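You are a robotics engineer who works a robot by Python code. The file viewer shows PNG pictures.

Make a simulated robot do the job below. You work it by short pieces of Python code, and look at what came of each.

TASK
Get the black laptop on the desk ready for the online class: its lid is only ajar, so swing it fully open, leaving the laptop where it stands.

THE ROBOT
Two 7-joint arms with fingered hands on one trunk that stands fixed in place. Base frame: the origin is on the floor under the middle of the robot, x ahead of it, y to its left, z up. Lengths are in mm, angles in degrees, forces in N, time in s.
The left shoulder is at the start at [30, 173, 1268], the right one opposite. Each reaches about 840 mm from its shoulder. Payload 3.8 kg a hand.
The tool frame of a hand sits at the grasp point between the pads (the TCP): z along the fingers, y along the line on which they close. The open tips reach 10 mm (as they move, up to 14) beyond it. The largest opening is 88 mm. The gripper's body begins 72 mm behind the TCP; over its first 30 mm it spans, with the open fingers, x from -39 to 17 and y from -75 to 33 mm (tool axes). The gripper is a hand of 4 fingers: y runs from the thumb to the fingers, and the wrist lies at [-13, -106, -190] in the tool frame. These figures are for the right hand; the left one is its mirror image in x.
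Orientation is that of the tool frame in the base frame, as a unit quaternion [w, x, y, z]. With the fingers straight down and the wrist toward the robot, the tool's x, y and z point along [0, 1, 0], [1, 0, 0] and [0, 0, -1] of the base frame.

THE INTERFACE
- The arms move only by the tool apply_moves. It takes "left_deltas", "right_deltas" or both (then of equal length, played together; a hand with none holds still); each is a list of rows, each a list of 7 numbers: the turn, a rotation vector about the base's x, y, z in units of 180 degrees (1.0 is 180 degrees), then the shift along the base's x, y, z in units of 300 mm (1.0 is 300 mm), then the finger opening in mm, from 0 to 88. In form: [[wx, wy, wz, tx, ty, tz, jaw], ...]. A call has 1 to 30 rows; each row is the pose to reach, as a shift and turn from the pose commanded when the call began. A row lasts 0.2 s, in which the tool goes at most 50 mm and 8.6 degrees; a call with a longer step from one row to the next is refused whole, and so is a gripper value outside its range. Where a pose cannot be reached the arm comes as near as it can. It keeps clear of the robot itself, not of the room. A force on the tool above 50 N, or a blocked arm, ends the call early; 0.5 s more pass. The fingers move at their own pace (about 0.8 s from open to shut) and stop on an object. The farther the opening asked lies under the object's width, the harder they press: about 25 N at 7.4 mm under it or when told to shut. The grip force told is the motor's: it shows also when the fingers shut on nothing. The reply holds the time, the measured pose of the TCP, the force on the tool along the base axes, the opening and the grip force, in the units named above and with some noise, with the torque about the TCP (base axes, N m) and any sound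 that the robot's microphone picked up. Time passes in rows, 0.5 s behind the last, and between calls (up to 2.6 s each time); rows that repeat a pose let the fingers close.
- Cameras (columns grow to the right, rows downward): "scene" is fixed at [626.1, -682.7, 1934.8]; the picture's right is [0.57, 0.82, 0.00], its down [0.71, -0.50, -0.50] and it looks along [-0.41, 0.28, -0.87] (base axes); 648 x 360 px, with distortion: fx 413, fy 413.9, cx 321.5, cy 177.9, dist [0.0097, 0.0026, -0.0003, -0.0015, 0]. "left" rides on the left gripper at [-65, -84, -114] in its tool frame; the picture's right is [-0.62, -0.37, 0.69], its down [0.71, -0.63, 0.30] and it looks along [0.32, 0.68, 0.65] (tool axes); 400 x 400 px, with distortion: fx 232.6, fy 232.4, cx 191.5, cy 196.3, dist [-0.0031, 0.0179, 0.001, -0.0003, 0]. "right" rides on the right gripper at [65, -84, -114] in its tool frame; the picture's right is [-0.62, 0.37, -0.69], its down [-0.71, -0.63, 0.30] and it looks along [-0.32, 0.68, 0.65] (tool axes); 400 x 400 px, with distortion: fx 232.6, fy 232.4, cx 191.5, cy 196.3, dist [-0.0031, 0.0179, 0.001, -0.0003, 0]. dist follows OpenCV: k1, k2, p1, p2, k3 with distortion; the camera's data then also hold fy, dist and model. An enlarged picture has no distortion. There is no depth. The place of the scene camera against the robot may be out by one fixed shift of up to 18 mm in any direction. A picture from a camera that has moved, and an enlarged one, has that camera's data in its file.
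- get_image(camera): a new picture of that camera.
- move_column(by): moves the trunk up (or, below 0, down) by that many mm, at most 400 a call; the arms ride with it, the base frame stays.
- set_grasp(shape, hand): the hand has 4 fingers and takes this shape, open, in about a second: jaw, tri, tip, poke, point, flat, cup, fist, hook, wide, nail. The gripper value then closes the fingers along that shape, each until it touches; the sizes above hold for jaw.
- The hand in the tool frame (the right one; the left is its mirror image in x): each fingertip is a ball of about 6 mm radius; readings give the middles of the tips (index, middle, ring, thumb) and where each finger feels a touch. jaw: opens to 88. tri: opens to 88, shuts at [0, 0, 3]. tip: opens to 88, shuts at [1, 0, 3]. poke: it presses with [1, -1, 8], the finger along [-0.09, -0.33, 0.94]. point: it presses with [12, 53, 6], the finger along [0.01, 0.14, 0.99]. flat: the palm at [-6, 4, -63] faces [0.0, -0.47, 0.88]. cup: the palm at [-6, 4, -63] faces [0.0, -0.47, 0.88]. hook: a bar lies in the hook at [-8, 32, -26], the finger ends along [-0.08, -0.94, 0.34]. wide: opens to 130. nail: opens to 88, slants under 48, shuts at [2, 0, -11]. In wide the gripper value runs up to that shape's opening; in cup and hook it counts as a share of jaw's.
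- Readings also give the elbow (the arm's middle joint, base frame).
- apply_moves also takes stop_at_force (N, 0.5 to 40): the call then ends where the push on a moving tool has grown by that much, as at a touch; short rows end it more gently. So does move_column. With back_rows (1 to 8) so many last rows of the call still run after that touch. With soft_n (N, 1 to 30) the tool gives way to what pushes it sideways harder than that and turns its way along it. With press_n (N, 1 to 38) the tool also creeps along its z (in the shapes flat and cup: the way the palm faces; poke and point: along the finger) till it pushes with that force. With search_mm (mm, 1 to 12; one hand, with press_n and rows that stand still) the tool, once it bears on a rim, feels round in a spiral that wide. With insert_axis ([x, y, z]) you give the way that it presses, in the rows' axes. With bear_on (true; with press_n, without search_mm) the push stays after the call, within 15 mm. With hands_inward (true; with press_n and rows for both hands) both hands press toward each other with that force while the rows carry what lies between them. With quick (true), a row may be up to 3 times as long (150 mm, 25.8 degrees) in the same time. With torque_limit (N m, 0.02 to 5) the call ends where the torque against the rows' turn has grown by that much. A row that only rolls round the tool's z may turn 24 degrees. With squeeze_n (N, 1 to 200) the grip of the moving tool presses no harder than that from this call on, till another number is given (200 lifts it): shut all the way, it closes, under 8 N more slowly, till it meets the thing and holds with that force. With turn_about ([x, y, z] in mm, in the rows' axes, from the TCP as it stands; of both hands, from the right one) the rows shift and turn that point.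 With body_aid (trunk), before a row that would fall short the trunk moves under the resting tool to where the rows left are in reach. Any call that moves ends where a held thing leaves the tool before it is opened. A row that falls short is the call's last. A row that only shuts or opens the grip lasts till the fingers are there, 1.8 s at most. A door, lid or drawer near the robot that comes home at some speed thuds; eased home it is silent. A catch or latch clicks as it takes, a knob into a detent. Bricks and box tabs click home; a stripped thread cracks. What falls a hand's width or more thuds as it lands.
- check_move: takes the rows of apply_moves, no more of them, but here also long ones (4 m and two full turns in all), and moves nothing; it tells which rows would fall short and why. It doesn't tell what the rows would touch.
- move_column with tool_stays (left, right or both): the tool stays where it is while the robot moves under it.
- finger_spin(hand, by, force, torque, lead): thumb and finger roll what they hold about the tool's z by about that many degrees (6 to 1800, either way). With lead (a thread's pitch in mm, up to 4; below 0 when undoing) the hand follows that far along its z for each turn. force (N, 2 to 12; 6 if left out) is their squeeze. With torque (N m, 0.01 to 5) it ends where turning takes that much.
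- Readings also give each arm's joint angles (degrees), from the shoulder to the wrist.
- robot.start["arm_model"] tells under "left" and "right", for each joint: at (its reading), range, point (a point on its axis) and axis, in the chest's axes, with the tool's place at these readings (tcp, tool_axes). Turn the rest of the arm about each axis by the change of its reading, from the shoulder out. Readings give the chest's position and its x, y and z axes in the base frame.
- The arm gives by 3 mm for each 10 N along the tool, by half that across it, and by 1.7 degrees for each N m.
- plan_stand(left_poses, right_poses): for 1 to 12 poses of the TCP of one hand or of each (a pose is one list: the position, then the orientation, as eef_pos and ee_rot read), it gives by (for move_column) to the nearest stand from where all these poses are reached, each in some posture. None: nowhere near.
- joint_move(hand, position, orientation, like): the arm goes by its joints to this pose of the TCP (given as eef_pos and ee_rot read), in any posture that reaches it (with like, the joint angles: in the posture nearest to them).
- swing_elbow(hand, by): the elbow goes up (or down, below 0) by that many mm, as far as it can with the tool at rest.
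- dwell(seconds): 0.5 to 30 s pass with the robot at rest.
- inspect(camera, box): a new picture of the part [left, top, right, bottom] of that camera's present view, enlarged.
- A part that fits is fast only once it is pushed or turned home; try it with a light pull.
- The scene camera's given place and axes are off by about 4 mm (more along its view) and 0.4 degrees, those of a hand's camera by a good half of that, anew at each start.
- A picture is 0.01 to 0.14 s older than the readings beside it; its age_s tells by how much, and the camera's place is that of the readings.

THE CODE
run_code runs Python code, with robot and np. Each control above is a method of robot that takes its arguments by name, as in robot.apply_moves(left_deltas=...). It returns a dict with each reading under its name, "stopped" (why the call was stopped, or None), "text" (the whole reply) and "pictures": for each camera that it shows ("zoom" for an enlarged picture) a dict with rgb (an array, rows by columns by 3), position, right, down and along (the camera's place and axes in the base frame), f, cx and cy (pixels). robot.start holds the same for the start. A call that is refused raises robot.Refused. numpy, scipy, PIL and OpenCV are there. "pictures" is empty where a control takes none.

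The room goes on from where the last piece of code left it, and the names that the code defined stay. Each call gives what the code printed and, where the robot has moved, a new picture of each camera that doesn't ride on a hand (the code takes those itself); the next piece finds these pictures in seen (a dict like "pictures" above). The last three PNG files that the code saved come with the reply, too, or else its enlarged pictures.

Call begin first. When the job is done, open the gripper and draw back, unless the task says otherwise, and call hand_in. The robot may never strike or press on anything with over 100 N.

Request:
begin()

```text
The code runs in /workdir/runs/start0.
time_s: 0.0
left_eef_pos: [573.4, -22.6, 1228.9]
left_ee_rot: [0.0, 0.707, 0.707, 0.0]
left_force: [-0.5, 0.2, -0.5]
left_moment: [0.0, 0.0, -0.02]
left_finger_gap: 87.5
left_gripper_force: 0.0
left_shape: jaw
left_fingertips: [[-5.3, 48.2, 2.1], [9.1, 50.1, 3.2], [23.4, 50.4, 0.1], [0.0, -50.1, 1.1]]
left_joint angles: [-13.9, 40.7, 19.9, 87.4, 110.9, -47.3, -113.1]
left_elbow: [255.0, 186.7, 1501.9]
right_eef_pos: [344.9, -368.8, 1213.6]
right_ee_rot: [0.001, 0.707, 0.708, 0.0]
right_force: [0.2, 0.0, -0.1]
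right_moment: [-0.02, -0.02, -0.02]
right_finger_gap: 87.4
right_gripper_force: 0.0
right_shape: jaw
right_fingertips: [[5.1, 49.1, 2.8], [-8.7, 50.3, 3.0], [-22.9, 49.9, 0.2], [0.7, -50.1, 0.2]]
right_joint angles: [41.4, -9.3, 5.5, 130.6, -154.6, -19.5, 116.5]
right_elbow: [18.0, -272.0, 1576.7]
trunk travel left (down, up): [-275.0, 315.0]
chest position: [0.8, -0.9, 1268.7]
chest axes: [[1.0, 0.0, -0.0002], [0.0, 1.0, 0.0001], [0.0002, -0.0001, 1.0]]
at 0 s; pictures: scene
```

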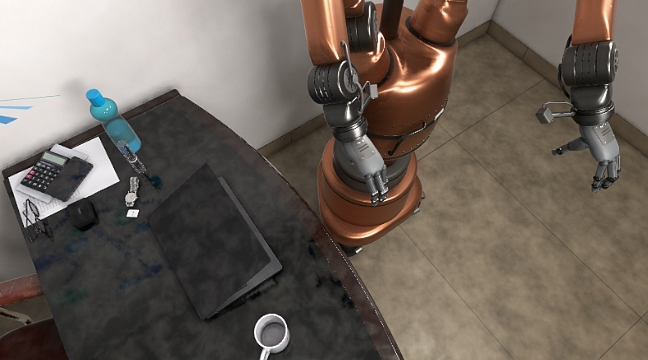

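```python
from PIL import Image
import json
print(robot.start.keys())
print(robot.start['arm_model'])
def save(p,name,scale=1):
    im=Image.fromarray(np.asarray(p['rgb']).astype(np.uint8))
    if scale!=1: im=im.resize((int(im.width*scale),int(im.height*scale)),Image.LANCZOS)
    im.save(name)
r=robot.inspect(camera='scene',box=[130,140,330,340])
z=r['pictures']['zoom']; print({k:v for k,v in z.items() if k!='rgb'}, z['rgb'].shape)
save(z,'z1.png')
for c in ['left','right']:
    r=robot.get_image(camera=c); p=r['pictures'][c]; print({k:v for k,v in p.items() if k!='rgb'}); save(p,c+'.png',2)
```

```text
dict_keys(['stopped', 'text', 'time_s', 'left_eef_pos', 'left_ee_rot', 'left_force', 'left_moment', 'left_finger_gap', 'left_gripper_force', 'left_shape', 'left_fingertips', 'left_joint angles', 'left_elbow', 'right_eef_pos', 'right_ee_rot', 'right_force', 'right_moment', 'right_finger_gap', 'right_gripper_force', 'right_shape', 'right_fingertips', 'right_joint angles', 'right_elbow', 'trunk travel left (down, up)', 'chest position', 'chest axes', 'pictures', 'arm_model'])
{'left': {'at': [-13.89, 40.66, 19.93, 87.38, 110.92, -47.29, -113.12], 'range': [[-129.0, 129.0], [-84.0, 118.0], [-147.0, 147.0], [2.0, 147.0], [-164.0, 164.0], [-115.0, 115.0], [-172.0, 172.0]], 'point': [[29.7, 119.3, -148.3], [29.7, 173.6, 0.3], [90.9, 184.5, 74.4], [255.3, 185.9, 233.0], [337.5, 126.6, 225.8], [466.8, -10.1, 151.4], [508.9, -10.1, 95.5]], 'axis': [[-0.0002, 0.343, 0.9394], [0.2401, 0.9119, -0.3329], [-0.6324, -0.1133, -0.7663], [0.4768, 0.7228, -0.5003], [-0.6388, 0.6758, 0.3677], [-0.7343, -0.3928, -0.5536], [-0.602, 0.0001, 0.7985]], 'slides': [False, False, False, False, False, False, False], 'tcp': [572.8, -22.8, -38.4], 'tool_axes': [[-0.0001, 1.0, -0.0002], [1.0, 0.0001, 0.0003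], [0.0003, -0.0002, -1.0]]}, 'right': {'at': [41.38, -9.3, 5.47, 130.59, -154.58, -19.53, 116.51], 'range': [[-129.0, 129.0], [-84.0, 118.0], [-147.0, 147.0], [2.0, 147.0], [-164.0, 164.0], [-115.0, 115.0], [-172.0, 172.0]], 'point': [[29.7, -119.1, -148.3], [29.7, -173.3, 0.3], [18.0, -196.3, 93.5], [18.9, -271.3, 309.3], [99.5, -320.0, 271.1], [238.5, -380.6, 137.0], [280.6, -380.6, 81.1]], 'axis': [[0.0002, 0.3428, -0.9394], [0.661, 0.7048, 0.2574], [-0.1215, -0.2379, 0.9637], [0.5875, 0.7653, 0.263], [0.6866, -0.2993, -0.6626], [-0.7145, -0.4467, -0.5386], [0.602, -0.0002, -0.7985]], 'slides': [False, False, False, False, False, False, False], 'tcp': [344.4, -368.0, -52.8], 'tool_axes': [[-0.0002, 1.0, -0.0004], [1.0, 0.0002, 0.0003], [0.0003, -0.0004, -1.0]]}}
{'position': array([ 626.1, -682.7, 1934.8]), 'right': array([0.5737, 0.8191, 0.    ]), 'down': array([ 0.7117, -0.4984, -0.4951]), 'along': array([-0.4055,  0.284 , -0.8688]), 'f': 744.3, 'cx': 488.0, 'cy': 68.0, 'age_s': 0.065} (359, 648, 3)
{'position': array([ 489.5,  -86.3, 1343.6]), 'right': array([-0.3672, -0.6209, -0.6925]), 'down': array([-0.6306,  0.7135, -0.3053]), 'along': array([ 0.6837,  0.3246, -0.6536]), 'f': 232.6, 'cx': 191.5, 'cy': 196.3, 'fy': 232.4, 'dist': array([-0.0031,  0.0179,  0.001 , -0.0003,  0.    ]), 'model': 'radial', 'age_s': 0.048}
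{'position': array([ 260.2, -302.7, 1328.1]), 'right': array([ 0.3683, -0.6206,  0.6923]), 'down': array([-0.6298, -0.7143, -0.3053]), 'along': array([ 0.6839, -0.3236, -0.6538]), 'f': 232.6, 'cx': 191.5, 'cy': 196.3, 'fy': 232.4, 'dist': array([-0.0031,  0.0179,  0.001 , -0.0003,  0.    ]), 'model': 'radial', 'age_s': 0.043}
at 0 s; pictures: z1.png, left.png, right.png
```

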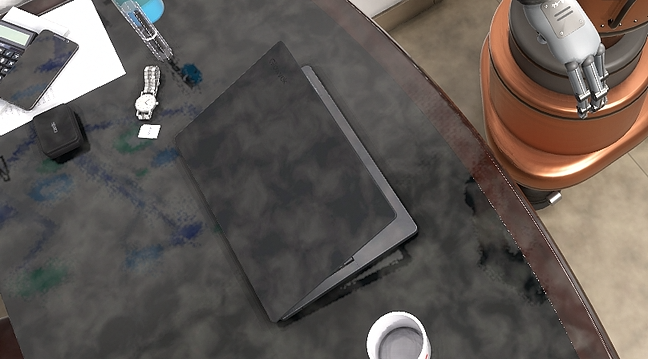

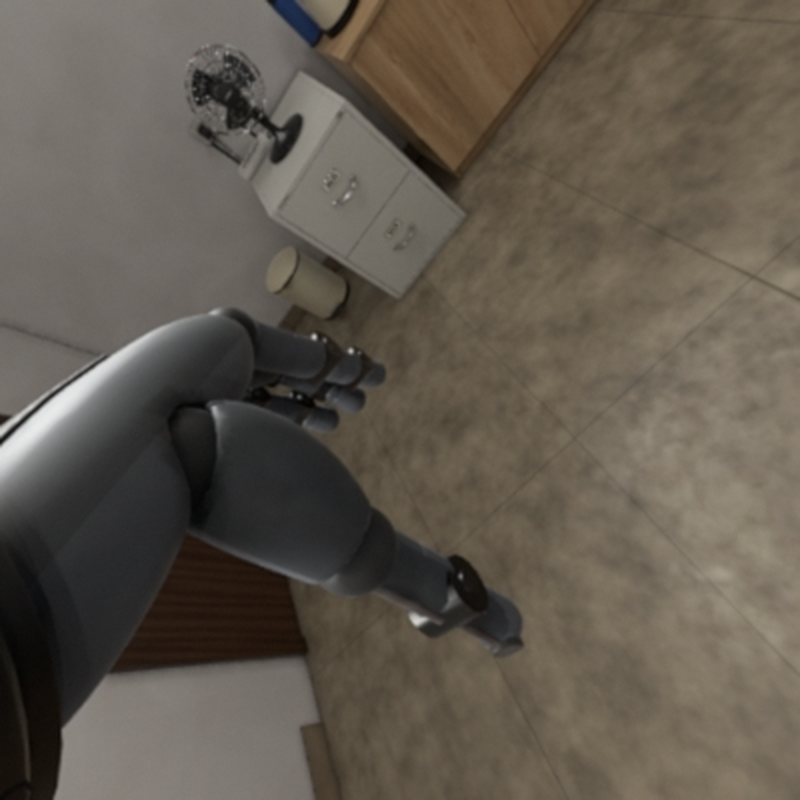

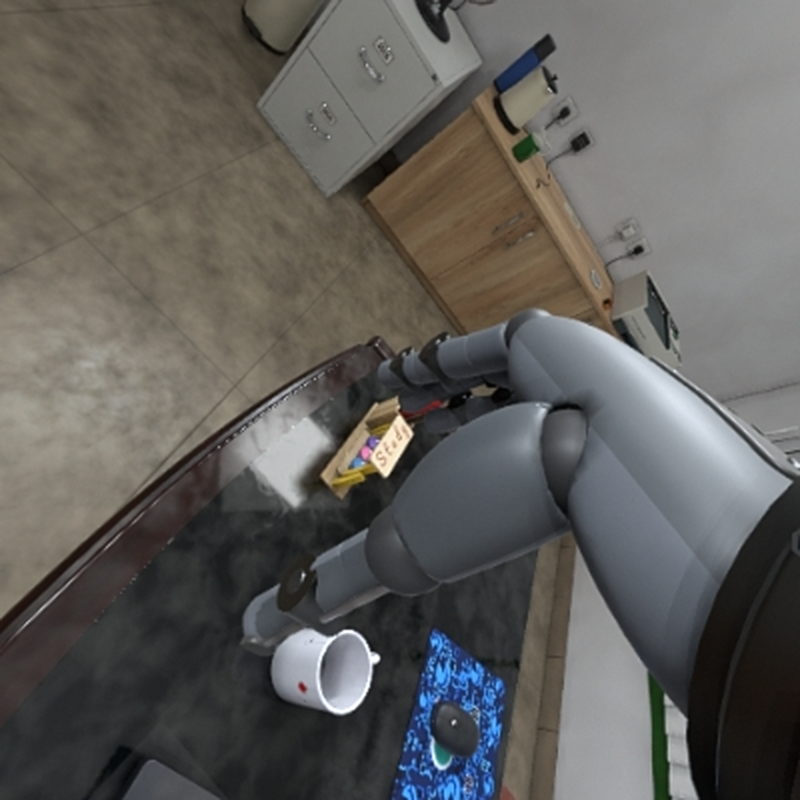

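```python
import cv2
from scipy.spatial.transform import Rotation as Rot
np.set_printoptions(precision=2,suppress=True,linewidth=160)
def ray(p,u,v):
    fx=p['f']; fy=p.get('fy',fx)
    if p.get('dist') is not None:
        K=np.array([[fx,0,p['cx']],[0,fy,p['cy']],[0,0,1.]])
        x,y=cv2.undistortPoints(np.array([[[u,v]]],float),K,np.array(p['dist'],float))[0,0]
    else: x,y=(u-p['cx'])/fx,(v-p['cy'])/fy
    d=x*np.array(p['right'])+y*np.array(p['down'])+np.array(p['along'])
    return np.array(p['position'],float),d/np.linalg.norm(d)
def atz(p,u,v,z):
    o,d=ray(p,u,v); return o+d*(z-o[2])/d[2]
def proj(p,X):
    d=np.array(X,float)-p['position']; x=d@p['right']/(d@p['along']); y=d@p['down']/(d@p['along'])
    if p.get('dist') is not None:
        k1,k2,p1,p2,k3=p['dist']; r2=x*x+y*y; s=1+k1*r2+k2*r2*r2+k3*r2**3
        x,y=x*s+2*p1*x*y+p2*(r2+2*x*x), y*s+p1*(r2+2*y*y)+2*p2*x*y
    return np.array([p['cx']+p['f']*x,p['cy']+p.get('fy',p['f'])*y])
def tri(rays):
    A=np.zeros((3,3));b=np.zeros(3)
    for o,d in rays:
        M=np.eye(3)-np.outer(d,d);A+=M;b+=M@o
    X=np.linalg.solve(A,b)
    return X,[float(np.linalg.norm(np.cross(X-o,d))) for o,d in rays]
S0=robot.start['pictures']['scene']
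Z0=z
R0=p
for nm,uv in dict(hingeA=(176,142),hingeB=(275,322),lidA=(281,41),lidB=(397,215),baseB=(418,230),baseA=(308,65),mug=(398,340)).items():
    print(nm,[atz(Z0,*uv,h) for h in (750,800,850)])
print(tri([ray(Z0,398,340),ray(R0,346/2,671/2)]))
print(tri([ray(Z0,418,230),ray(R0,150/2,760/2)]))
def gam(p,name,scale=1,g=0.6):
    a=(np.clip(np.asarray(p['rgb'])/255.,0,1)**g*255).astype(np.uint8)
    im=Image.fromarray(a); im=im.resize((int(im.width*scale),int(im.height*scale)),Image.LANCZOS); im.save(name)
Z1=robot.inspect(camera='scene',box=[190,250,310,325])['pictures']['zoom'];gam(Z1,'z1.png',2)
Z2=robot.inspect(camera='scene',box=[135,155,255,230])['pictures']['zoom'];gam(Z2,'z2.png',2)
```

```text
hingeA [array([-116.29, -823.26,  750.  ]), array([ -84.96, -817.32,  800.  ]), array([ -53.63, -811.39,  850.  ])]
hingeB [array([ 252.99, -820.26,  750.  ]), array([ 268.74, -814.46,  800.  ]), array([ 284.48, -808.65,  850.  ])]
lidA [array([-196.69, -579.27,  750.  ]), array([-161.97, -583.63,  800.  ]), array([-127.25, -588.  ,  850.  ])]
lidB [array([ 215.37, -578.  ,  750.  ]), array([ 232.7 , -582.41,  800.  ]), array([ 250.04, -586.83,  850.  ])]
baseB [array([ 256.61, -563.21,  750.  ]), array([ 272.2 , -568.26,  800.  ]), array([ 287.79, -573.3 ,  850.  ])]
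baseA [array([-121.72, -562.53,  750.  ]), array([ -90.16, -567.6 ,  800.  ]), array([ -58.61, -572.67,  850.  ])]
mug [array([ 383.68, -679.52,  750.  ]), array([ 393.91, -679.65,  800.  ]), array([ 404.14, -679.79,  850.  ])]
(array([ 406.9 , -678.41,  852.73]), [2.558469163571375, 2.5584691635714005])
(array([ 263.58, -564.24,  767.59]), [1.6246889248368155, 1.624688924837004])
at 0 s; pictures: z1.png, z2.png
```

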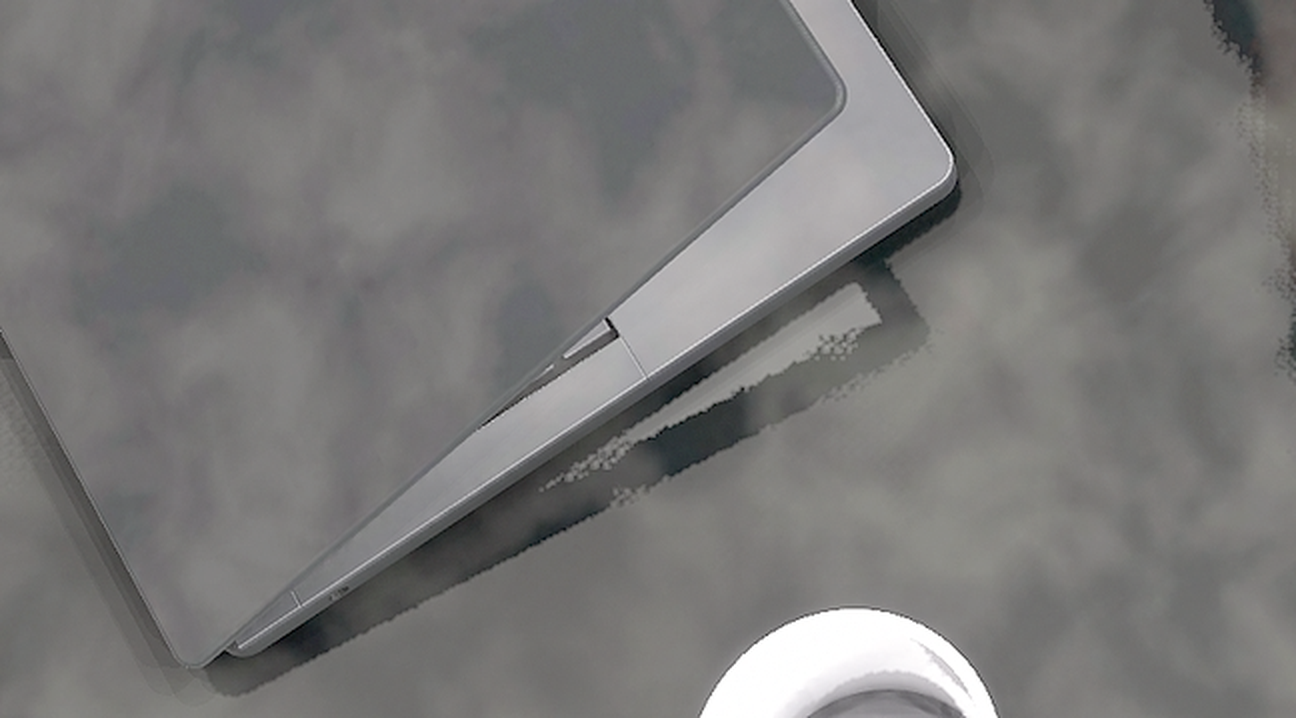

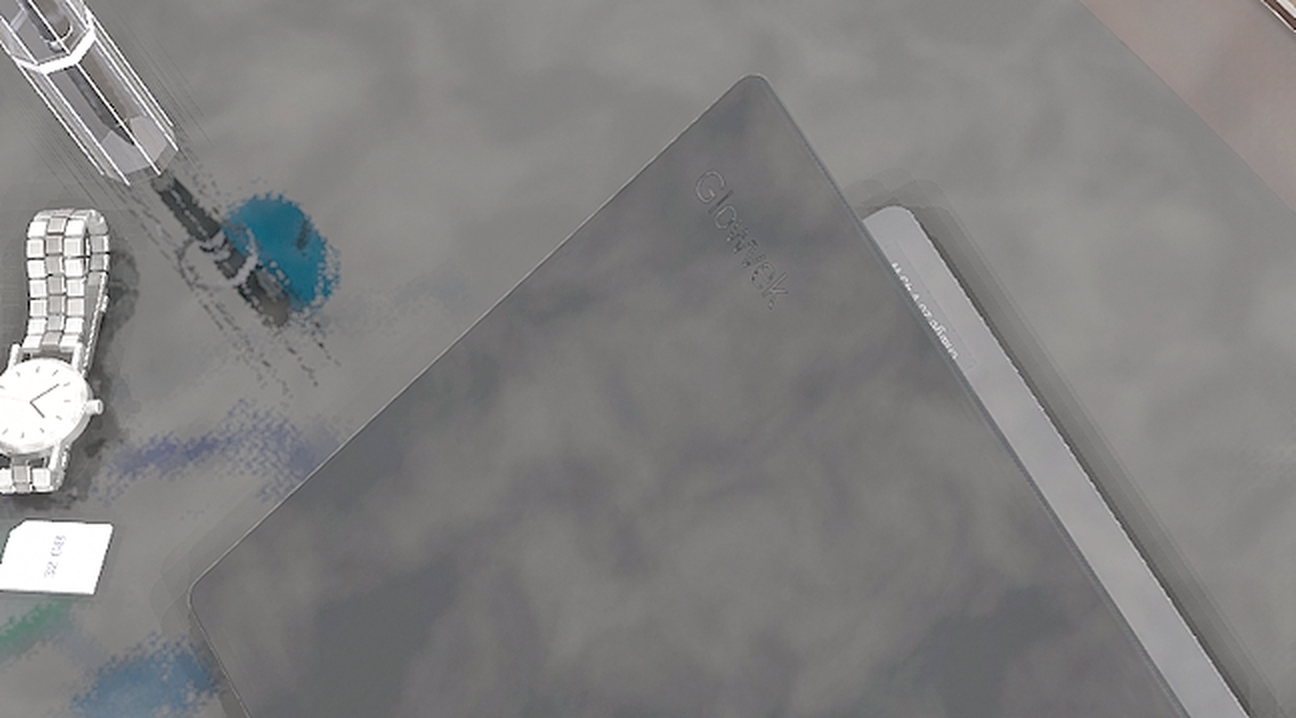

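```python
print('wall/floor',atz(S0,300,140,0),atz(S0,270,155,0),atz(S0,480,40,0))
for nm,uv in dict(deskcorner=(177,90),edge1=(262,155),edge2=(320,218),edge3=(365,285),edge4=(403,358),far1=(3,172),far2=(35,270),far3=(67,358),bottle=(130,148),pen=(147,172),sd=(133,213),mouse=(83,215)).items():
    print(nm,atz(S0,*uv,750))
def Ra(a,yaw=0):
    a=np.radians(a)
    M=np.array([[1,0,0],[0,-np.sin(a),np.cos(a)],[0,-np.cos(a),-np.sin(a)]]).T
    return Rot.from_euler('z',yaw,degrees=True)*Rot.from_matrix(M)
def q(R):
    x,y,z,w=R.as_quat(); return [float(w),float(x),float(y),float(z)]
def fromq(qq): return Rot.from_quat([qq[1],qq[2],qq[3],qq[0]])
def pose(p,R): return [float(v) for v in p]+q(R)
for p_,a in [([80,-560,1100],90),([80,-560,1000],60),([80,-540,905],30),([80,-600,880],30),([80,-740,1010],55),([80,-860,1020],60),([80,-960,1000],50)]:
    print(p_,a,robot.plan_stand(right_poses=[pose(p_,Ra(a))])['text'])
```

```text
wall/floor [-549.83   -8.36    0.  ] [-561.16 -200.97    0.  ] [-533.79 1416.1     0.  ]
deskcorner [-546.62 -521.49  750.  ]
edge1 [-116.55 -410.01  750.  ]
edge2 [ 188.47 -381.9   750.  ]
edge3 [ 434.86 -395.79  750.  ]
edge4 [ 644.69 -432.29  750.  ]
far1 [ -547.15 -1142.49   750.  ]
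far2 [ -152.37 -1154.3    750.  ]
far3 [  135.38 -1154.83   750.  ]
bottle [-399.91 -765.61  750.  ]
pen [-277.26 -756.6   750.  ]
sd [-162.39 -852.4   750.  ]
mouse [-244.99 -981.99  750.  ]
[80, -560, 1100] 90 by: 0.0
[80, -560, 1000] 60 by: 0.0
[80, -540, 905] 30 by: 0.0
[80, -600, 880] 30 by: 0.0
[80, -740, 1010] 55 by: 0.0
[80, -860, 1020] 60 by: -100.0
[80, -960, 1000] 50 by: -200.0
at 0 s; pictures: scene
```

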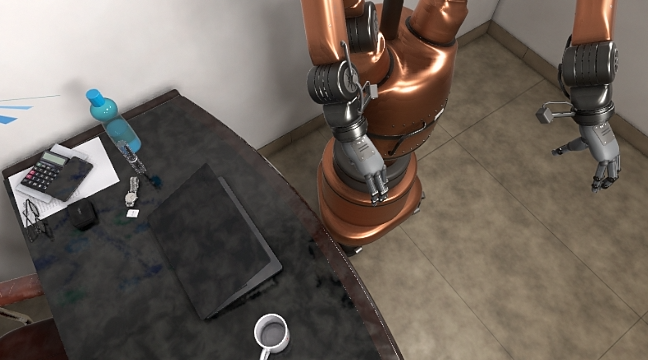

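```python
last=robot.start
def cur():
    return np.array(last['right_eef_pos'],float),fromq(last['right_ee_rot'])
cmd=[np.array(robot.start['right_eef_pos'],float),fromq(robot.start['right_ee_rot'])]
def rows_for(wps,jaw,step=40,ang=7,start=None):
    p0,R0_=start if start is not None else cmd
    rows=[];pp,RR=p0,R0_
    for p1,R1 in wps:
        p1=np.array(p1,float); rv=(R1*RR.inv()).as_rotvec()
        n=int(max(1,np.ceil(np.linalg.norm(p1-pp)/step),np.ceil(np.degrees(np.linalg.norm(rv))/ang)))
        for i in range(1,n+1):
            t=i/n; Rt=Rot.from_rotvec(rv*t)*RR; pt=pp+(p1-pp)*t
            rows.append([float(v) for v in (Rt*R0_.inv()).as_rotvec()/np.pi]+[float(v) for v in (pt-p0)/300]+[jaw])
        pp,RR=p1,R1
    return rows
def show(r):
    print('stopped:',r['stopped'])
    for k in ['right_eef_pos','right_ee_rot','right_force','right_moment','right_finger_gap','right_joint angles','right_elbow','chest position']:
        print(' ',k,r.get(k))
def go(wps,jaw,step=40,ang=7,hold=0,verbose=True,**kw):
    global last,cmd
    rows=rows_for(wps,jaw,step,ang); rows+= [rows[-1]]*hold
    r=robot.apply_moves(right_deltas=rows,**kw); last=r
    p,R=cur()
    if r['stopped'] is None and np.linalg.norm(p-np.array(wps[-1][0]))<4: cmd=[np.array(wps[-1][0],float),wps[-1][1]]
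    else: cmd=[p,R]
    if verbose: show(r)
    return r
print(robot.check_move(right_deltas=rows_for([([150,-560,1130],Ra(75))],88))['text'])
print(robot.check_move(right_deltas=rows_for([([150,-560,1130],Ra(75)),([90,-540,1000],Ra(45)),([90,-560,900],Ra(30))],88))['text'])
```

```text
right hand would fall short: row 9, 10, 11 (row 9: joint 4 at its end (1 is at the shoulder); short by 20.0 mm and 7.0 degrees; another posture of the arm reaches the last pose; with body_aid the robot looks for a place from which the rows are in reach)
right fingertips at the last pose, as now bent (base frame): [[155.0, -607.0, 1142.0], [141.0, -608.0, 1141.0], [127.0, -608.0, 1144.0], [150.0, -511.0, 1118.0]]
right hand would fall short: row 9, 10, 11, 15, 16, 17, 18, 19, 20, 21, 22 (row 9: joint 4 at its end (1 is at the shoulder); short by 20.0 mm and 7.0 degrees; another posture of the arm reaches the last pose; with body_aid the robot looks for a place from which the rows are in reach)
right fingertips at the last pose, as now bent (base frame): [[95.0, -586.0, 943.0], [81.0, -587.0, 943.0], [67.0, -584.0, 945.0], [90.0, -535.0, 858.0]]
at 0 s; pictures: scene
```

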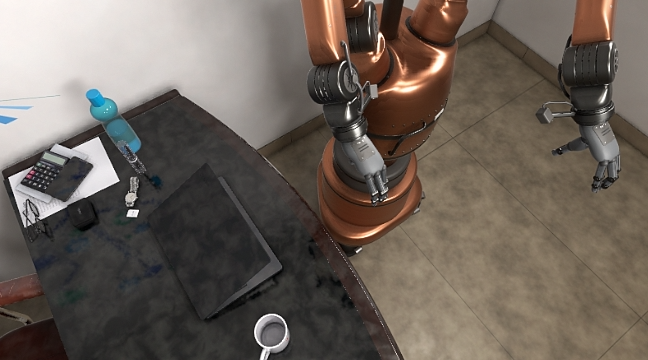

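```python
from scipy.optimize import least_squares
AM=robot.start['arm_model']['right']
at=np.array(AM['at']);rng=np.array(AM['range']);PT=np.array(AM['point']);AX=np.array(AM['axis']);AX/=np.linalg.norm(AX,axis=1)[:,None]
def fk(j,cz=1268.7):
    M=np.eye(3);t=np.zeros(3);pts=[]
    for i in range(7):
        pts.append(M@PT[i]+t)
        Ri=Rot.from_rotvec(AX[i]*np.radians(j[i]-at[i])).as_matrix()
        t=t+M@(PT[i]-Ri@PT[i]); M=M@Ri
    c=np.array([0.8,-0.9,cz])
    return M@np.array(AM['tcp'])+t+c, Rot.from_matrix(M@np.array(AM['tool_axes']).T), np.array(pts)+c
def ik(p,R,j0,cz=1268.7,w=0.02):
    def f(j):
        pp,RR,_=fk(j,cz); return np.r_[pp-p,(RR*R.inv()).as_rotvec()*200,w*(j-j0)]
    s=least_squares(f,np.clip(j0,rng[:,0]+4,rng[:,1]-4),bounds=(rng[:,0]+3,rng[:,1]-3),max_nfev=60)
    return s.x,np.linalg.norm(s.fun[:6])
rs=np.random.RandomState(0)
for cz in (1268.7,1400):
  print('cz',cz)
  for k in range(14):
    j0=rs.uniform(rng[:,0],rng[:,1])*0.8
    j,e=ik(np.array([90,-590,890]),Ra(32),j0,cz)
    if e<2: print(j.round(0),'elbow',fk(j,cz)[2][3].round(0),'wrist',fk(j,cz)[2][5].round(0))
```

```text
cz 1268.7
[  53.   87.  -28.  108.   45. -108.   33.] elbow [ 214. -420. 1163.] wrist [  77. -373.  901.]
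[ 24. 112. -54. 108.  73. -74.  53.] elbow [ 284. -262. 1087.] wrist [  77. -373.  901.]
[  57.   85.  -23.  108.   40. -112.   29.] elbow [ 194. -436. 1170.] wrist [  77. -373.  901.]
[  57.   85.  -23.  108.   40. -112.   29.] elbow [ 194. -436. 1170.] wrist [  77. -373.  901.]
[ 117.   91.   34.  108.  -40. -112.  -42.] elbow [ -99. -439. 1134.] wrist [  77. -373.  901.]
[  22.  115.  -56.  108. -105.   70. -125.] elbow [ 283. -246. 1079.] wrist [  77. -373.  901.]
[  57.   85.  -23.  108.   40. -112.   29.] elbow [ 194. -436. 1170.] wrist [  77. -373.  901.]
cz 1400
[  80.  103.   -3.   73.   12. -111.    3.] elbow [  83. -421. 1197.] wrist [  77. -373.  901.]
[112. 112.  34.  73. 137. 101. 148.] elbow [ -57. -384. 1168.] wrist [  77. -373.  901.]
[116. 115.  40.  73. 128.  97. 144.] elbow [ -74. -365. 1160.] wrist [  77. -373.  901.]
[ 56. 110. -32.  73.  52. -97.  25.] elbow [ 180. -363. 1182.] wrist [  77. -373.  901.]
[ 49. 115. -40.  73.  63. -90.  30.] elbow [ 199. -332. 1172.] wrist [  77. -373.  901.]
[116. 115.  40.  73. 128.  97. 144.] elbow [ -74. -365. 1160.] wrist [  77. -373.  901.]
[  49.  115.  -40.   73. -117.   90. -150.] elbow [ 199. -331. 1172.] wrist [  77. -373.  901.]
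[  68.  105.  -17.   73.   32. -106.   15.] elbow [ 134. -402. 1194.] wrist [  77. -373.  901.]
at 0 s; pictures: none, as the robot has not moved
```

```python
def Rh(a,roll=0,yaw=0):
    return Ra(a,yaw)*Rot.from_euler('z',roll,degrees=True)
H=np.array([80,-812,772.])
def arc(th,r,x=80): 
    t=np.radians(th); return np.array([x,H[1]+r*np.cos(t),H[2]+r*np.sin(t)])
tipv=np.array([12,53,6.])
def margin(j): return np.min(np.minimum(j-rng[:,0],rng[:,1]-j))
for roll in (180,135,-135,90,-90):
  R=Rh(10,roll); print('roll',roll,'y',R.apply([0,1,0]))
  sols=[]
  for k in range(10):
    j0=rs.uniform(rng[:,0],rng[:,1])*0.7 if k else at
    j,e=ik(arc(22,235)-R.apply(tipv),R,j0,1268.7)
    if e<2: print('  ',k,j.round(0),'m',margin(j).round(0),'elbow',fk(j)[2][3].round(0),'wrist',fk(j)[2][5].round(0))
```

```text
roll 180 y [-0.    0.17 -0.98]
   2 [ -51.  -81. -120.  126.   12.  -75.  116.] m 3.0 elbow [-150. -437. 1208.] wrist [ 105. -429. 1050.]
   4 [ 99.  54.  24. 126.  15. -65. 158.] m 14.0 elbow [   2. -492. 1325.] wrist [ 105. -429. 1050.]
   6 [ 13. 109. -78. 126. -11. -57. -68.] m 9.0 elbow [ 316. -231. 1127.] wrist [ 105. -429. 1051.]
   7 [103.  56.  29. 126.  15. -66. 154.] m 18.0 elbow [ -18. -491. 1317.] wrist [ 105. -429. 1050.]
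   8 [ 88.  51.  12. 126.  15. -62. 169.] m 3.0 elbow [  49. -491. 1338.] wrist [ 105. -429. 1050.]
   9 [110.  60.  37. 126.  15. -68. 146.] m 19.0 elbow [ -50. -487. 1301.] wrist [ 105. -429. 1050.]
roll 135 y [-0.71  0.12 -0.7 ]
   0 [   7.  103.  -67.  110. -161.    6.   44.] m 3.0 elbow [ 335. -211. 1164.] wrist [ 210. -418.  988.]
   1 [ -88.  -73. -144.  110.   39.  -95.  106.] m 3.0 elbow [  39. -495. 1221.] wrist [ 210. -418.  987.]
   2 [ -87.  -74. -143.  110.   38.  -95.  105.] m 4.0 elbow [  34. -495. 1218.] wrist [ 210. -418.  988.]
   3 [ 76.  66.  16. 110.  50. -82. 120.] m 33.0 elbow [ 117. -487. 1264.] wrist [ 210. -418.  988.]
   5 [  50.   65.  -13.  110. -119.   61.  -46.] m 37.0 elbow [ 222. -435. 1287.] wrist [ 210. -418.  988.]
   6 [ 19.  83. -49. 110.  68. -27. 157.] m 15.0 elbow [ 327. -303. 1239.] wrist [ 210. -418.  988.]
   7 [  5. 108. -71. 110. -27.  -7. -87.] m 10.0 elbow [ 330. -193. 1146.] wrist [ 210. -418.  988.]
   9 [ 62.  64.   1. 110.  57. -71. 128.] m 37.0 elbow [ 175. -464. 1282.] wrist [ 210. -418.  988.]
roll -135 y [ 0.71  0.12 -0.7 ]
   3 [ -34.  -80. -127.  124.  150.   43.   -7.] m 4.0 elbow [-221. -376. 1234.] wrist [ -15. -424. 1022.]
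   4 [ 33. 115. -76. 124.  12. -96. -42.] m 3.0 elbow [ 254. -300. 1070.] wrist [ -15. -424. 1022.]
   7 [111.  57.  13. 124. 144.  67.  37.] m 18.0 elbow [ -64. -482. 1312.] wrist [ -15. -424. 1022.]
   8 [ 56.  73. -46. 124. -18. -94. -94.] m 21.0 elbow [ 186. -457. 1242.] wrist [ -15. -424. 1022.]
   9 [ 95.  56.  -3. 124. 146.  75.  49.] m 18.0 elbow [   4. -495. 1313.] wrist [ -15. -424. 1022.]
roll 90 y [-1.  0.  0.]
   0 [ 56.  86.  -4.  86.  71. -92.  89.] m 23.0 elbow [ 210. -424. 1167.] wrist [ 239. -397.  870.]
   1 [  16.  109.  -56.   86.  -51.   43. -100.] m 9.0 elbow [ 308. -238. 1114.] wrist [ 239. -397.  870.]
   2 [  13.  115.  -62.   86.  -37.   38. -108.] m 3.0 elbow [ 302. -210. 1095.] wrist [ 239. -397.  870.]
   6 [ 46.  87. -16.  86.  82. -81.  92.] m 31.0 elbow [ 248. -393. 1169.] wrist [ 239. -397.  870.]
   7 [ 27.  98. -41.  86. 107. -58.  90.] m 20.0 elbow [ 302. -303. 1147.] wrist [ 239. -397.  870.]
   8 [ 46.  87. -16.  86.  82. -81.  92.] m 31.0 elbow [ 249. -392. 1169.] wrist [ 239. -397.  870.]
roll -90 y [1. 0. 0.]
   1 [  90.   78.  -19.  105.  -39. -112.  -83.] m 3.0 elbow [  18. -488. 1190.] wrist [ -79. -406.  918.]
   3 [  90.   78.  -19.  105.  -39. -112.  -83.] m 3.0 elbow [  18. -488. 1190.] wrist [ -79. -406.  918.]
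   5 [ 126.   78.   19.  105.  -69.  -81. -105.] m 3.0 elbow [-150. -437. 1208.] wrist [ -79. -406.  918.]
at 0 s; pictures: none, as the robot has not moved
```

```python
for roll in (150,135):
 for j0 in ([62,64,1,110,57,-71,128],[50,65,-13,110,-119,61,-46]):
  print('roll',roll); j=np.array(j0,float)
  for th,a,cz in [(22,10,1268),(45,5,1268),(70,0,1220),(90,0,1170),(110,0,1120),(130,5,1070),(145,10,1020)]:
    R=Rh(a,roll); j,e=ik(arc(th,235)-R.apply(tipv),R,j,cz); P=fk(j,cz)[2]
    print('  ',th,round(e,1),j.round(0),'m',margin(j).round(0),'elbow',P[3].round(0),'wrist',P[5].round(0))
r=robot.set_grasp(shape='point',hand='right'); last=r; print(r['text'])
```

```text
roll 150
   22 0.0 [ 68.  58.   4. 117.  45. -67. 141.] m 30.0 elbow [ 140. -477. 1309.] wrist [ 181. -423. 1017.]
   45 0.0 [ 69.  46.   3. 119.  47. -64. 136.] m 28.0 elbow [ 125. -466. 1375.] wrist [ 181. -462. 1080.]
   70 0.0 [ 70.  33.   2. 112.  52. -53. 123.] m 35.0 elbow [ 102. -440. 1391.] wrist [ 181. -536. 1118.]
   90 0.0 [ 72.  30.   1.  96.  64. -41. 102.] m 51.0 elbow [  92. -435. 1354.] wrist [ 181. -616. 1132.]
   110 0.0 [ 76.  37.   6.  72.  82. -36.  76.] m 53.0 elbow [  86. -456. 1270.] wrist [ 181. -697. 1118.]
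   130 0.2 [ 79.  60.  26.  19. 105. -48.  23.] m 17.0 elbow [ 101. -490. 1096.] wrist [ 181. -779. 1094.]
   145 42.8 [ 81.  62.  29.  13. 109. -44.  13.] m 11.0 elbow [  97. -491. 1034.] wrist [ 158. -785. 1047.]
roll 150
   22 0.0 [  56.   58.   -9.  117. -133.   59.  -30.] m 30.0 elbow [ 187. -454. 1315.] wrist [ 181. -423. 1017.]
   45 0.0 [  56.   46.  -12.  119. -132.   56.  -36.] m 28.0 elbow [ 170. -445. 1379.] wrist [ 181. -462. 1080.]
   70 0.0 [  56.   34.  -16.  112. -128.   47.  -50.] m 35.0 elbow [ 140. -426. 1394.] wrist [ 181. -536. 1118.]
   90 0.0 [  58.   31.  -18.   96. -113.   34.  -73.] m 51.0 elbow [ 126. -423. 1355.] wrist [ 181. -616. 1132.]
   110 0.0 [  67.   37.  -10.   72.  -90.   30. -104.] m 62.0 elbow [ 111. -449. 1272.] wrist [ 181. -697. 1118.]
   130 0.2 [  78.   60.   15.   19.  -65.   46. -157.] m 15.0 elbow [ 103. -489. 1098.] wrist [ 181. -779. 1094.]
   145 42.7 [  80.   62.   28.   13.  -69.   44. -167.] m 5.0 elbow [  97. -491. 1034.] wrist [ 158. -785. 1047.]
roll 135
   22 0.0 [ 62.  64.   1. 110.  57. -71. 128.] m 37.0 elbow [ 174. -465. 1281.] wrist [ 210. -418.  987.]
   45 0.0 [ 62.  52.  -0. 113.  57. -70. 123.] m 34.0 elbow [ 159. -462. 1345.] wrist [ 210. -459. 1050.]
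   70 0.0 [ 64.  39.  -2. 107.  59. -62. 110.] m 40.0 elbow [ 132. -447. 1363.] wrist [ 210. -536. 1088.]
   90 0.0 [ 67.  36.  -2.  92.  68. -52.  91.] m 55.0 elbow [ 116. -444. 1329.] wrist [ 210. -616. 1102.]
   110 0.0 [ 71.  42.   2.  68.  79. -46.  69.] m 58.0 elbow [ 109. -463. 1246.] wrist [ 210. -697. 1088.]
   130 3.3 [ 75.  65.  19.  13.  98. -50.  20.] m 11.0 elbow [ 122. -485. 1067.] wrist [ 207. -773. 1063.]
   145 43.2 [ 78.  65.  22.  13. 102. -45.  12.] m 11.0 elbow [ 109. -489. 1021.] wrist [ 182. -780. 1022.]
roll 135
   22 0.0 [  50.   65.  -13.  110. -119.   61.  -46.] m 37.0 elbow [ 222. -436. 1287.] wrist [ 210. -418.  988.]
   45 0.0 [  49.   53.  -16.  113. -119.   60.  -51.] m 34.0 elbow [ 205. -435. 1349.] wrist [ 210. -459. 1050.]
   70 0.0 [  50.   41.  -20.  107. -117.   54.  -65.] m 40.0 elbow [ 173. -427. 1365.] wrist [ 210. -536. 1088.]
   90 0.0 [  54.   37.  -20.   92. -108.   44.  -85.] m 55.0 elbow [ 151. -430. 1329.] wrist [ 210. -616. 1102.]
   110 0.0 [  62.   42.  -14.   68.  -92.   40. -110.] m 62.0 elbow [ 135. -454. 1247.] wrist [ 210. -697. 1088.]
   130 3.2 [  74.   65.    8.   13.  -71.   49. -161.] m 11.0 elbow [ 122. -485. 1067.] wrist [ 207. -773. 1063.]
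   145 43.2 [  77.   65.   20.   13.  -77.   45. -168.] m 4.0 elbow [ 109. -489. 1021.] wrist [ 182. -780. 1022.]
time_s: 1.6
left_eef_pos: [573.4, -22.6, 1228.9]
left_ee_rot: [0.0, 0.707, 0.707, 0.0]
left_force: [-0.1, -0.5, 0.9]
left_moment: [0.04, 0.0, -0.03]
left_finger_gap: 87.5
left_gripper_force: 0.1
left_shape: jaw
left_fingertips: [[-5.3, 48.2, 2.1], [9.1, 50.1, 3.2], [23.4, 50.4, 0.1], [0.0, -50.1, 1.1]]
left_joint angles: [-13.9, 40.7, 19.9, 87.4, 110.9, -47.3, -113.1]
left_elbow: [255.0, 186.7, 1501.9]
right_eef_pos: [344.8, -368.8, 1213.6]
right_ee_rot: [0.001, 0.707, 0.708, 0.0]
right_force: [-0.3, 0.1, -0.7]
right_moment: [-0.01, -0.02, 0.02]
right_finger_gap: 0.0
right_gripper_force: 0.0
right_shape: point
right_fingertips: [[12.1, 54.8, -0.5], [-8.6, -7.5, -42.2], [-20.6, -7.8, -48.8], [16.1, 27.5, -22.6]]
right_joint angles: [41.4, -9.3, 5.5, 130.6, -154.6, -19.5, 116.5]
right_elbow: [18.0, -272.0, 1576.7]
trunk travel left (down, up): [-275.0, 315.0]
chest position: [0.8, -0.9, 1268.7]
chest axes: [[1.0, 0.0, -0.0002], [0.0, 1.0, 0.0001], [0.0002, -0.0001, 1.0]]
at 2 s; pictures: scene
```

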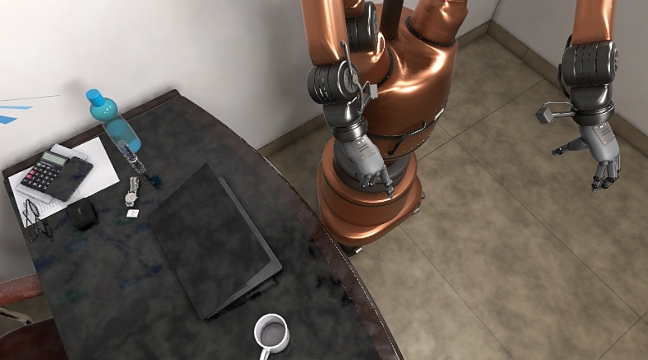

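```python
r=robot.set_grasp(shape='jaw',hand='right'); last=r; print(r['right_finger_gap'],r['right_fingertips'])
pT=np.array([110,-590,1110.]);RT=Rh(25,150)
jn=np.array(last['right_joint angles'])
for j0 in ([69,46,3,119,47,-64,136],[56,46,-12,119,-132,56,-36]):
    j,e=ik(pT,RT,np.array(j0,float)); print(j.round(0),e)
    for t in np.linspace(0,1,6): 
        a=fk(jn+(j-jn)*t); print('   ',a[0].round(0),a[2][3].round(0))
```

```text
80.5 [[5.7, 49.5, 1.8], [-9.4, 42.7, 3.6], [-22.5, 44.2, 1.7], [1.5, -45.3, 2.7]]
[ 69.  10.   8. 133.  84. -40.  94.] 0.025618623138401356
    [ 345. -369. 1216.] [  20. -272. 1578.]
    [ 388. -354. 1231.] [  37. -286. 1573.]
    [ 421. -423. 1256.] [  50. -303. 1566.]
    [ 383. -542. 1247.] [  60. -321. 1557.]
    [ 259. -622. 1188.] [  66. -341. 1545.]
    [ 110. -590. 1110.] [  68. -360. 1532.]
[ 54.  10.  -8. 133. -95.  37. -86.] 0.02922999580873372
    [ 345. -369. 1216.] [  20. -272. 1578.]
    [ 339. -438. 1191.] [  35. -288. 1573.]
    [ 306. -506. 1169.] [  49. -304. 1566.]
    [ 250. -560. 1150.] [  62. -320. 1557.]
    [ 182. -589. 1131.] [  72. -337. 1546.]
    [ 110. -590. 1110.] [  80. -354. 1534.]
at 3 s; pictures: scene
```

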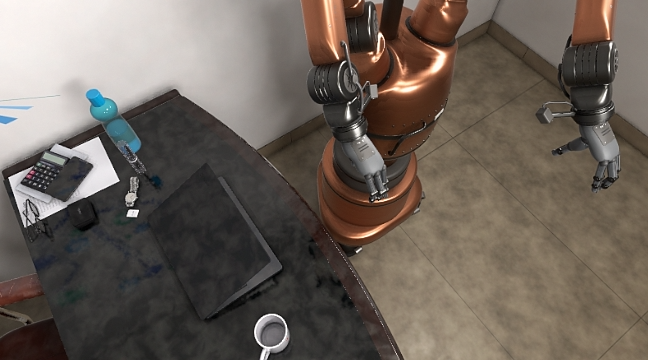

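```python
try:
    r=robot.joint_move(hand='right',position=[float(v) for v in pT],orientation=q(RT),like=[69,10,8,133,84,-40,94]); last=r; show(r); cmd=[pT.copy(),RT]
except robot.Refused as e: print('refused',e)
R1=robot.get_image(camera='right')['pictures']['right']; gam(R1,'r.png',2.5,0.7)
```

```text
stopped: None
  right_eef_pos [109.6, -591.6, 1108.9]
  right_ee_rot [-0.139, -0.215, 0.816, -0.518]
  right_force [0.7, -0.7, 0.4]
  right_moment [-0.03, 0.0, -0.02]
  right_finger_gap 85.5
  right_joint angles [63.1, 10.3, 1.7, 132.5, 85.0, -38.8, 93.9]
  right_elbow [75.4, -354.2, 1533.8]
  chest position [-0.1, 1.1, 1268.2]
at 8 s; pictures: scene, r.png
```

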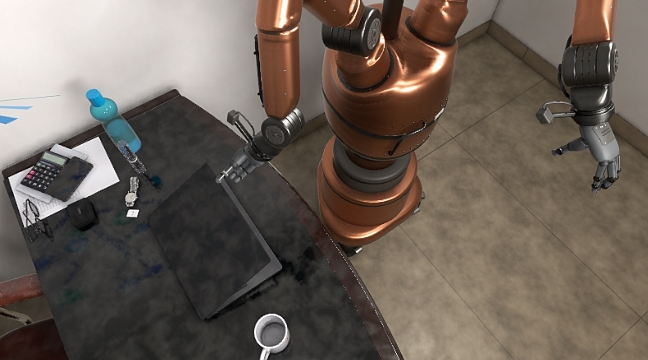

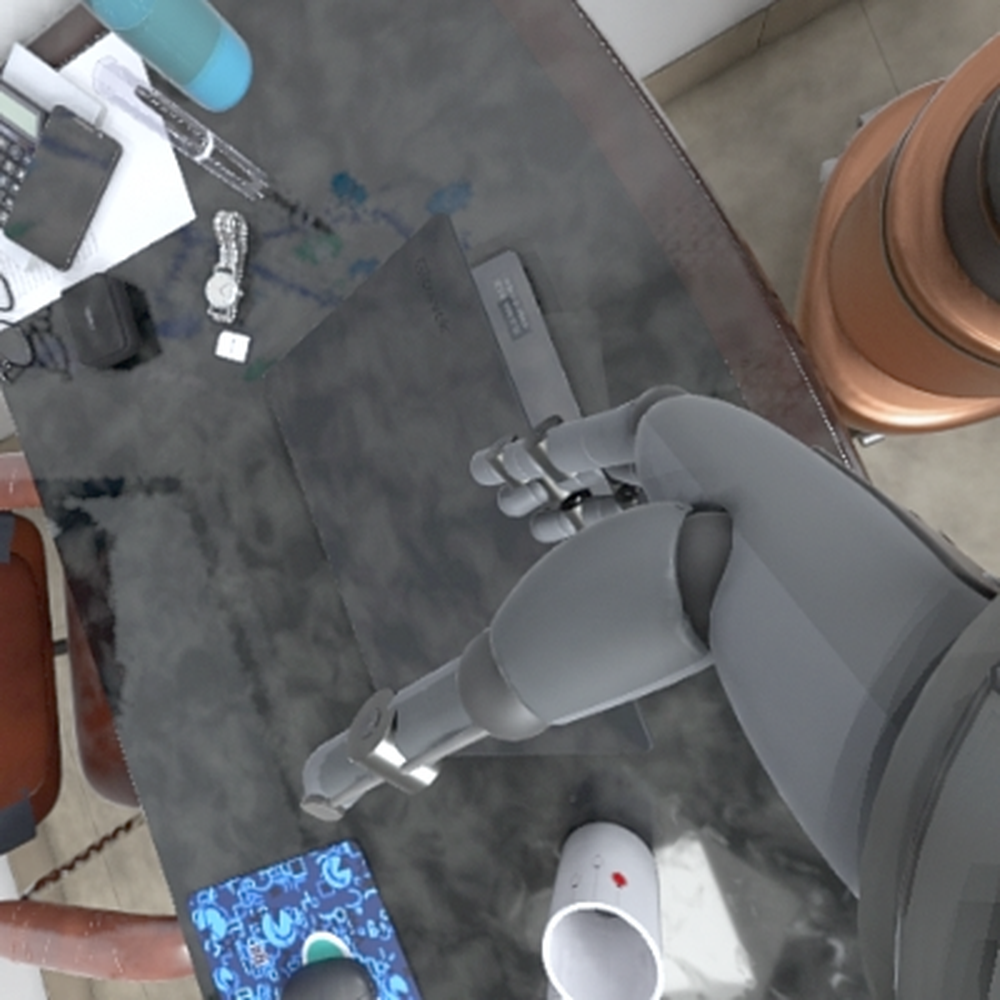

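```python
s=2.5
def rr(p,u,v,s): return ray(p,(u+.5)/s-.5,(v+.5)/s-.5)
print('lidA',tri([rr(Z2,755,73,2),rr(R1,445,213,s)]))
print('baseA',tri([rr(Z2,905,206,2),rr(R1,513,250,s)]))
print('hingeA',tri([rr(Z2,189,592,2),rr(R1,265,385,s)]))
print('lidB',tri([rr(Z1,845,100,2),rr(R1,650,750,s)]))
print('sd',tri([rr(Z2,52,557,2),rr(R1,233,346,s)]))
print('watch',tri([rr(Z2,40,403,2),rr(R1,222,290,s)]))
Z3=robot.inspect(camera='right',box=[150,70,250,170])['pictures']['zoom'];gam(Z3,'z3.png',2)
Z4=robot.inspect(camera='right',box=[80,110,180,210])['pictures']['zoom'];gam(Z4,'z4.png',2)
Z5=robot.inspect(camera='right',box=[190,240,290,340])['pictures']['zoom'];gam(Z5,'z5.png',2)
```

```text
lidA (array([-104.79, -590.64,  883.55]), [0.3758453327308839, 0.3758453327309744])
baseA (array([-107.11, -565.1 ,  772.77]), [1.680968293118881, 1.6809682931188437])
hingeA (array([ -95.68, -816.34,  793.47]), [1.7541844793909178, 1.7541844793908934])
lidB (array([ 262.71, -592.18,  884.63]), [0.879824522976148, 0.8798245229760385])
sd (array([-155.78, -852.45,  762.15]), [0.9673390666821593, 0.9673390666823303])
watch (array([-200.07, -831.79,  778.83]), [1.5312383116119854, 1.5312383116118906])
at 8 s; pictures: z3.png, z4.png, z5.png
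```

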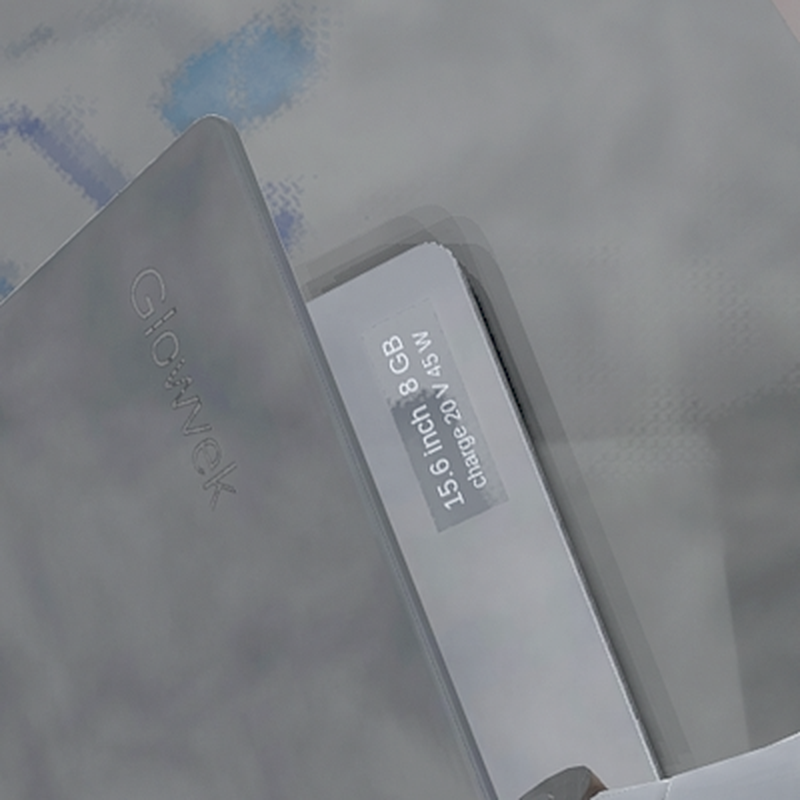

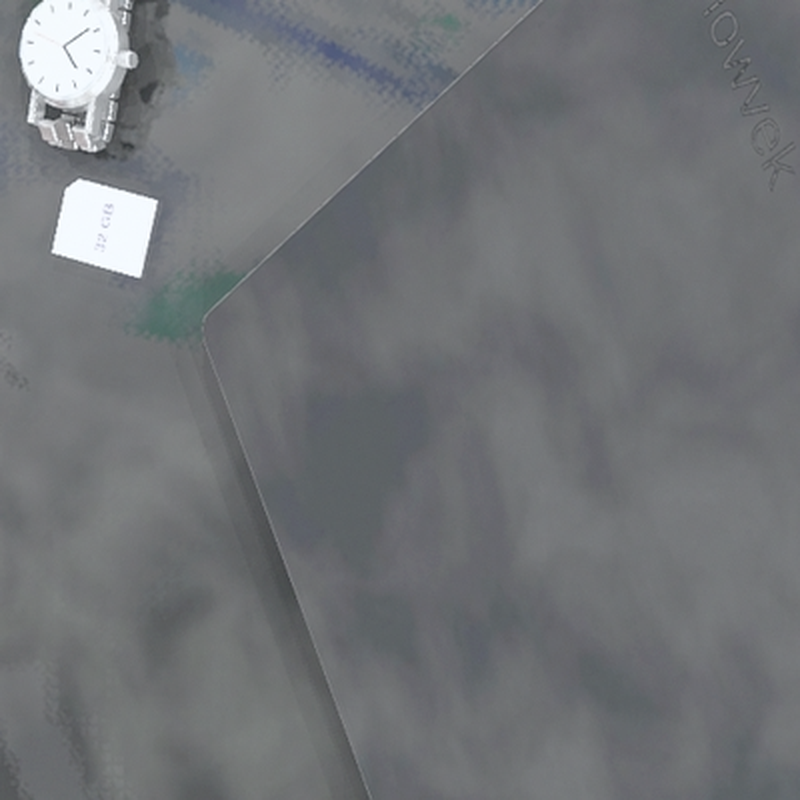

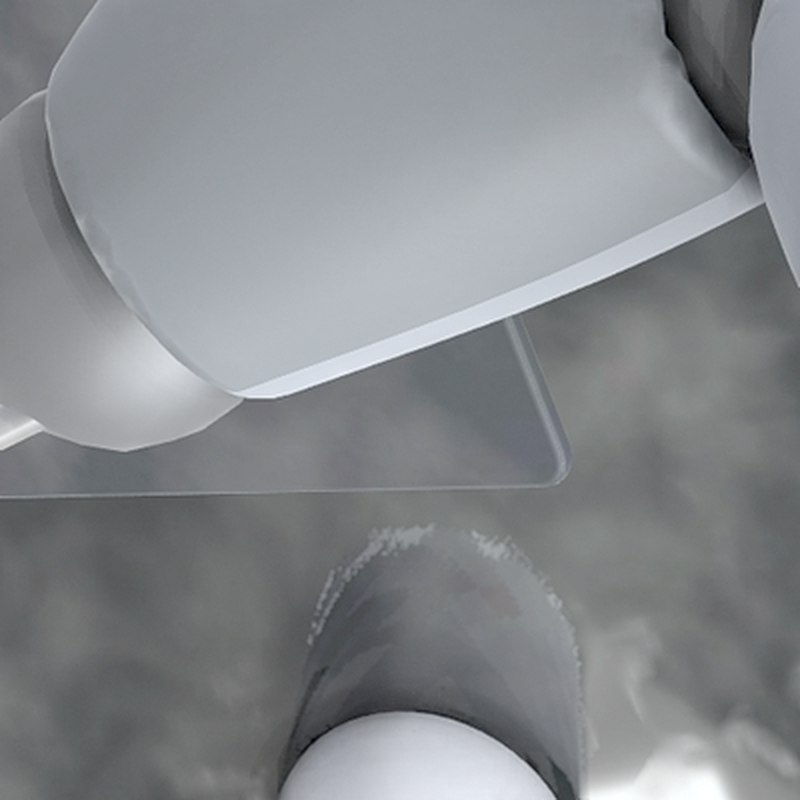

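```python
tipv=np.array([5,49,2.])
H=np.array([80,-814,775.])
def tp(tip,R): return (np.array(tip,float)-R.apply(tipv),R)
def tips(r=None):
    r=r or last; p,R=np.array(r['right_eef_pos']),fromq(r['right_ee_rot']); return p+R.apply(np.array(r['right_fingertips']))
print(tips())
wps=[tp([75,-555,980],Rh(12,150)),tp([75,-555,848],Rh(10,150))]
print(robot.check_move(right_deltas=rows_for(wps,88,25))['text'])
r=go(wps,88,step=25,hold=3); print(tips()); print(r['text'])
R2=robot.get_image(camera='right')['pictures']['right']; gam(R2,'r.png',2.5,0.7)
Z=robot.inspect(camera='scene',box=[140,160,340,330])['pictures']['zoom'];gam(Z,'z1.png',2)
```

```text
[[  80.14 -576.06 1071.8 ]
 [  92.41 -573.71 1064.79]
 [ 105.37 -567.37 1059.62]
 [ 134.46 -610.69 1147.48]]
every row is in reach
right fingertips at the last pose, as now bent (base frame): [[74.0, -555.0, 849.0], [87.0, -555.0, 840.0], [99.0, -550.0, 834.0], [129.0, -569.0, 930.0]]
stopped: None
  right_eef_pos [104.0, -559.7, 889.0]
  right_ee_rot [-0.168, -0.198, 0.74, -0.621]
  right_force [-0.6, -0.5, -0.9]
  right_moment [-0.01, 0.0, -0.01]
  right_finger_gap 85.5
  right_joint angles [67.1, 61.9, 2.6, 120.5, 43.4, -71.4, 147.7]
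  right_elbow [147.8, -475.1, 1291.8]
  chest position [0.4, -0.2, 1272.3]
[[  74.25 -554.49  849.33]
 [  86.47 -554.02  841.87]
 [  99.37 -549.22  835.13]
 [ 129.18 -567.96  931.06]]
time_s: 10.9
left_eef_pos: [573.1, -22.5, 1229.0]
left_ee_rot: [0.0, 0.707, 0.707, 0.0]
left_force: [-0.6, 0.2, 0.3]
left_mean force: [0.33, 0.01, -0.35]
left_moment: [-0.01, -0.05, -0.01]
left_finger_gap: 87.5
left_gripper_force: 0.1
left_shape: jaw
left_fingertips: [[-5.3, 48.2, 2.1], [9.1, 50.1, 3.2], [23.4, 50.4, 0.1], [0.0, -50.1, 1.1]]
left_joint angles: [-13.9, 40.9, 19.7, 87.8, 110.4, -46.8, -112.5]
left_elbow: [255.2, 186.0, 1503.9]
right_eef_pos: [104.0, -559.7, 889.0]
right_ee_rot: [-0.168, -0.198, 0.74, -0.621]
right_force: [-0.6, -0.5, -0.9]
right_mean force: [0.0, 0.06, -0.25]
right_moment: [-0.01, 0.0, -0.01]
right_finger_gap: 85.5
right_gripper_force: 0.1
right_shape: jaw
right_fingertips: [[5.7, 49.5, 1.8], [-8.6, 49.8, 2.6], [-23.5, 49.8, -1.0], [-0.3, -49.7, 0.8]]
right_joint angles: [67.1, 61.9, 2.6, 120.5, 43.4, -71.4, 147.7]
right_elbow: [147.8, -475.1, 1291.8]
right joints allow a turn about the tool's z of: [60.0, -360.0]
trunk travel left (down, up): [-275.0, 315.0]
chest position: [0.4, -0.2, 1272.3]
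chest axes: [[1.0, 0.0, -0.0001], [0.0, 1.0, 0.0001], [0.0001, -0.0001, 1.0]]
at 11 s; pictures: scene, r.png, z1.png
```

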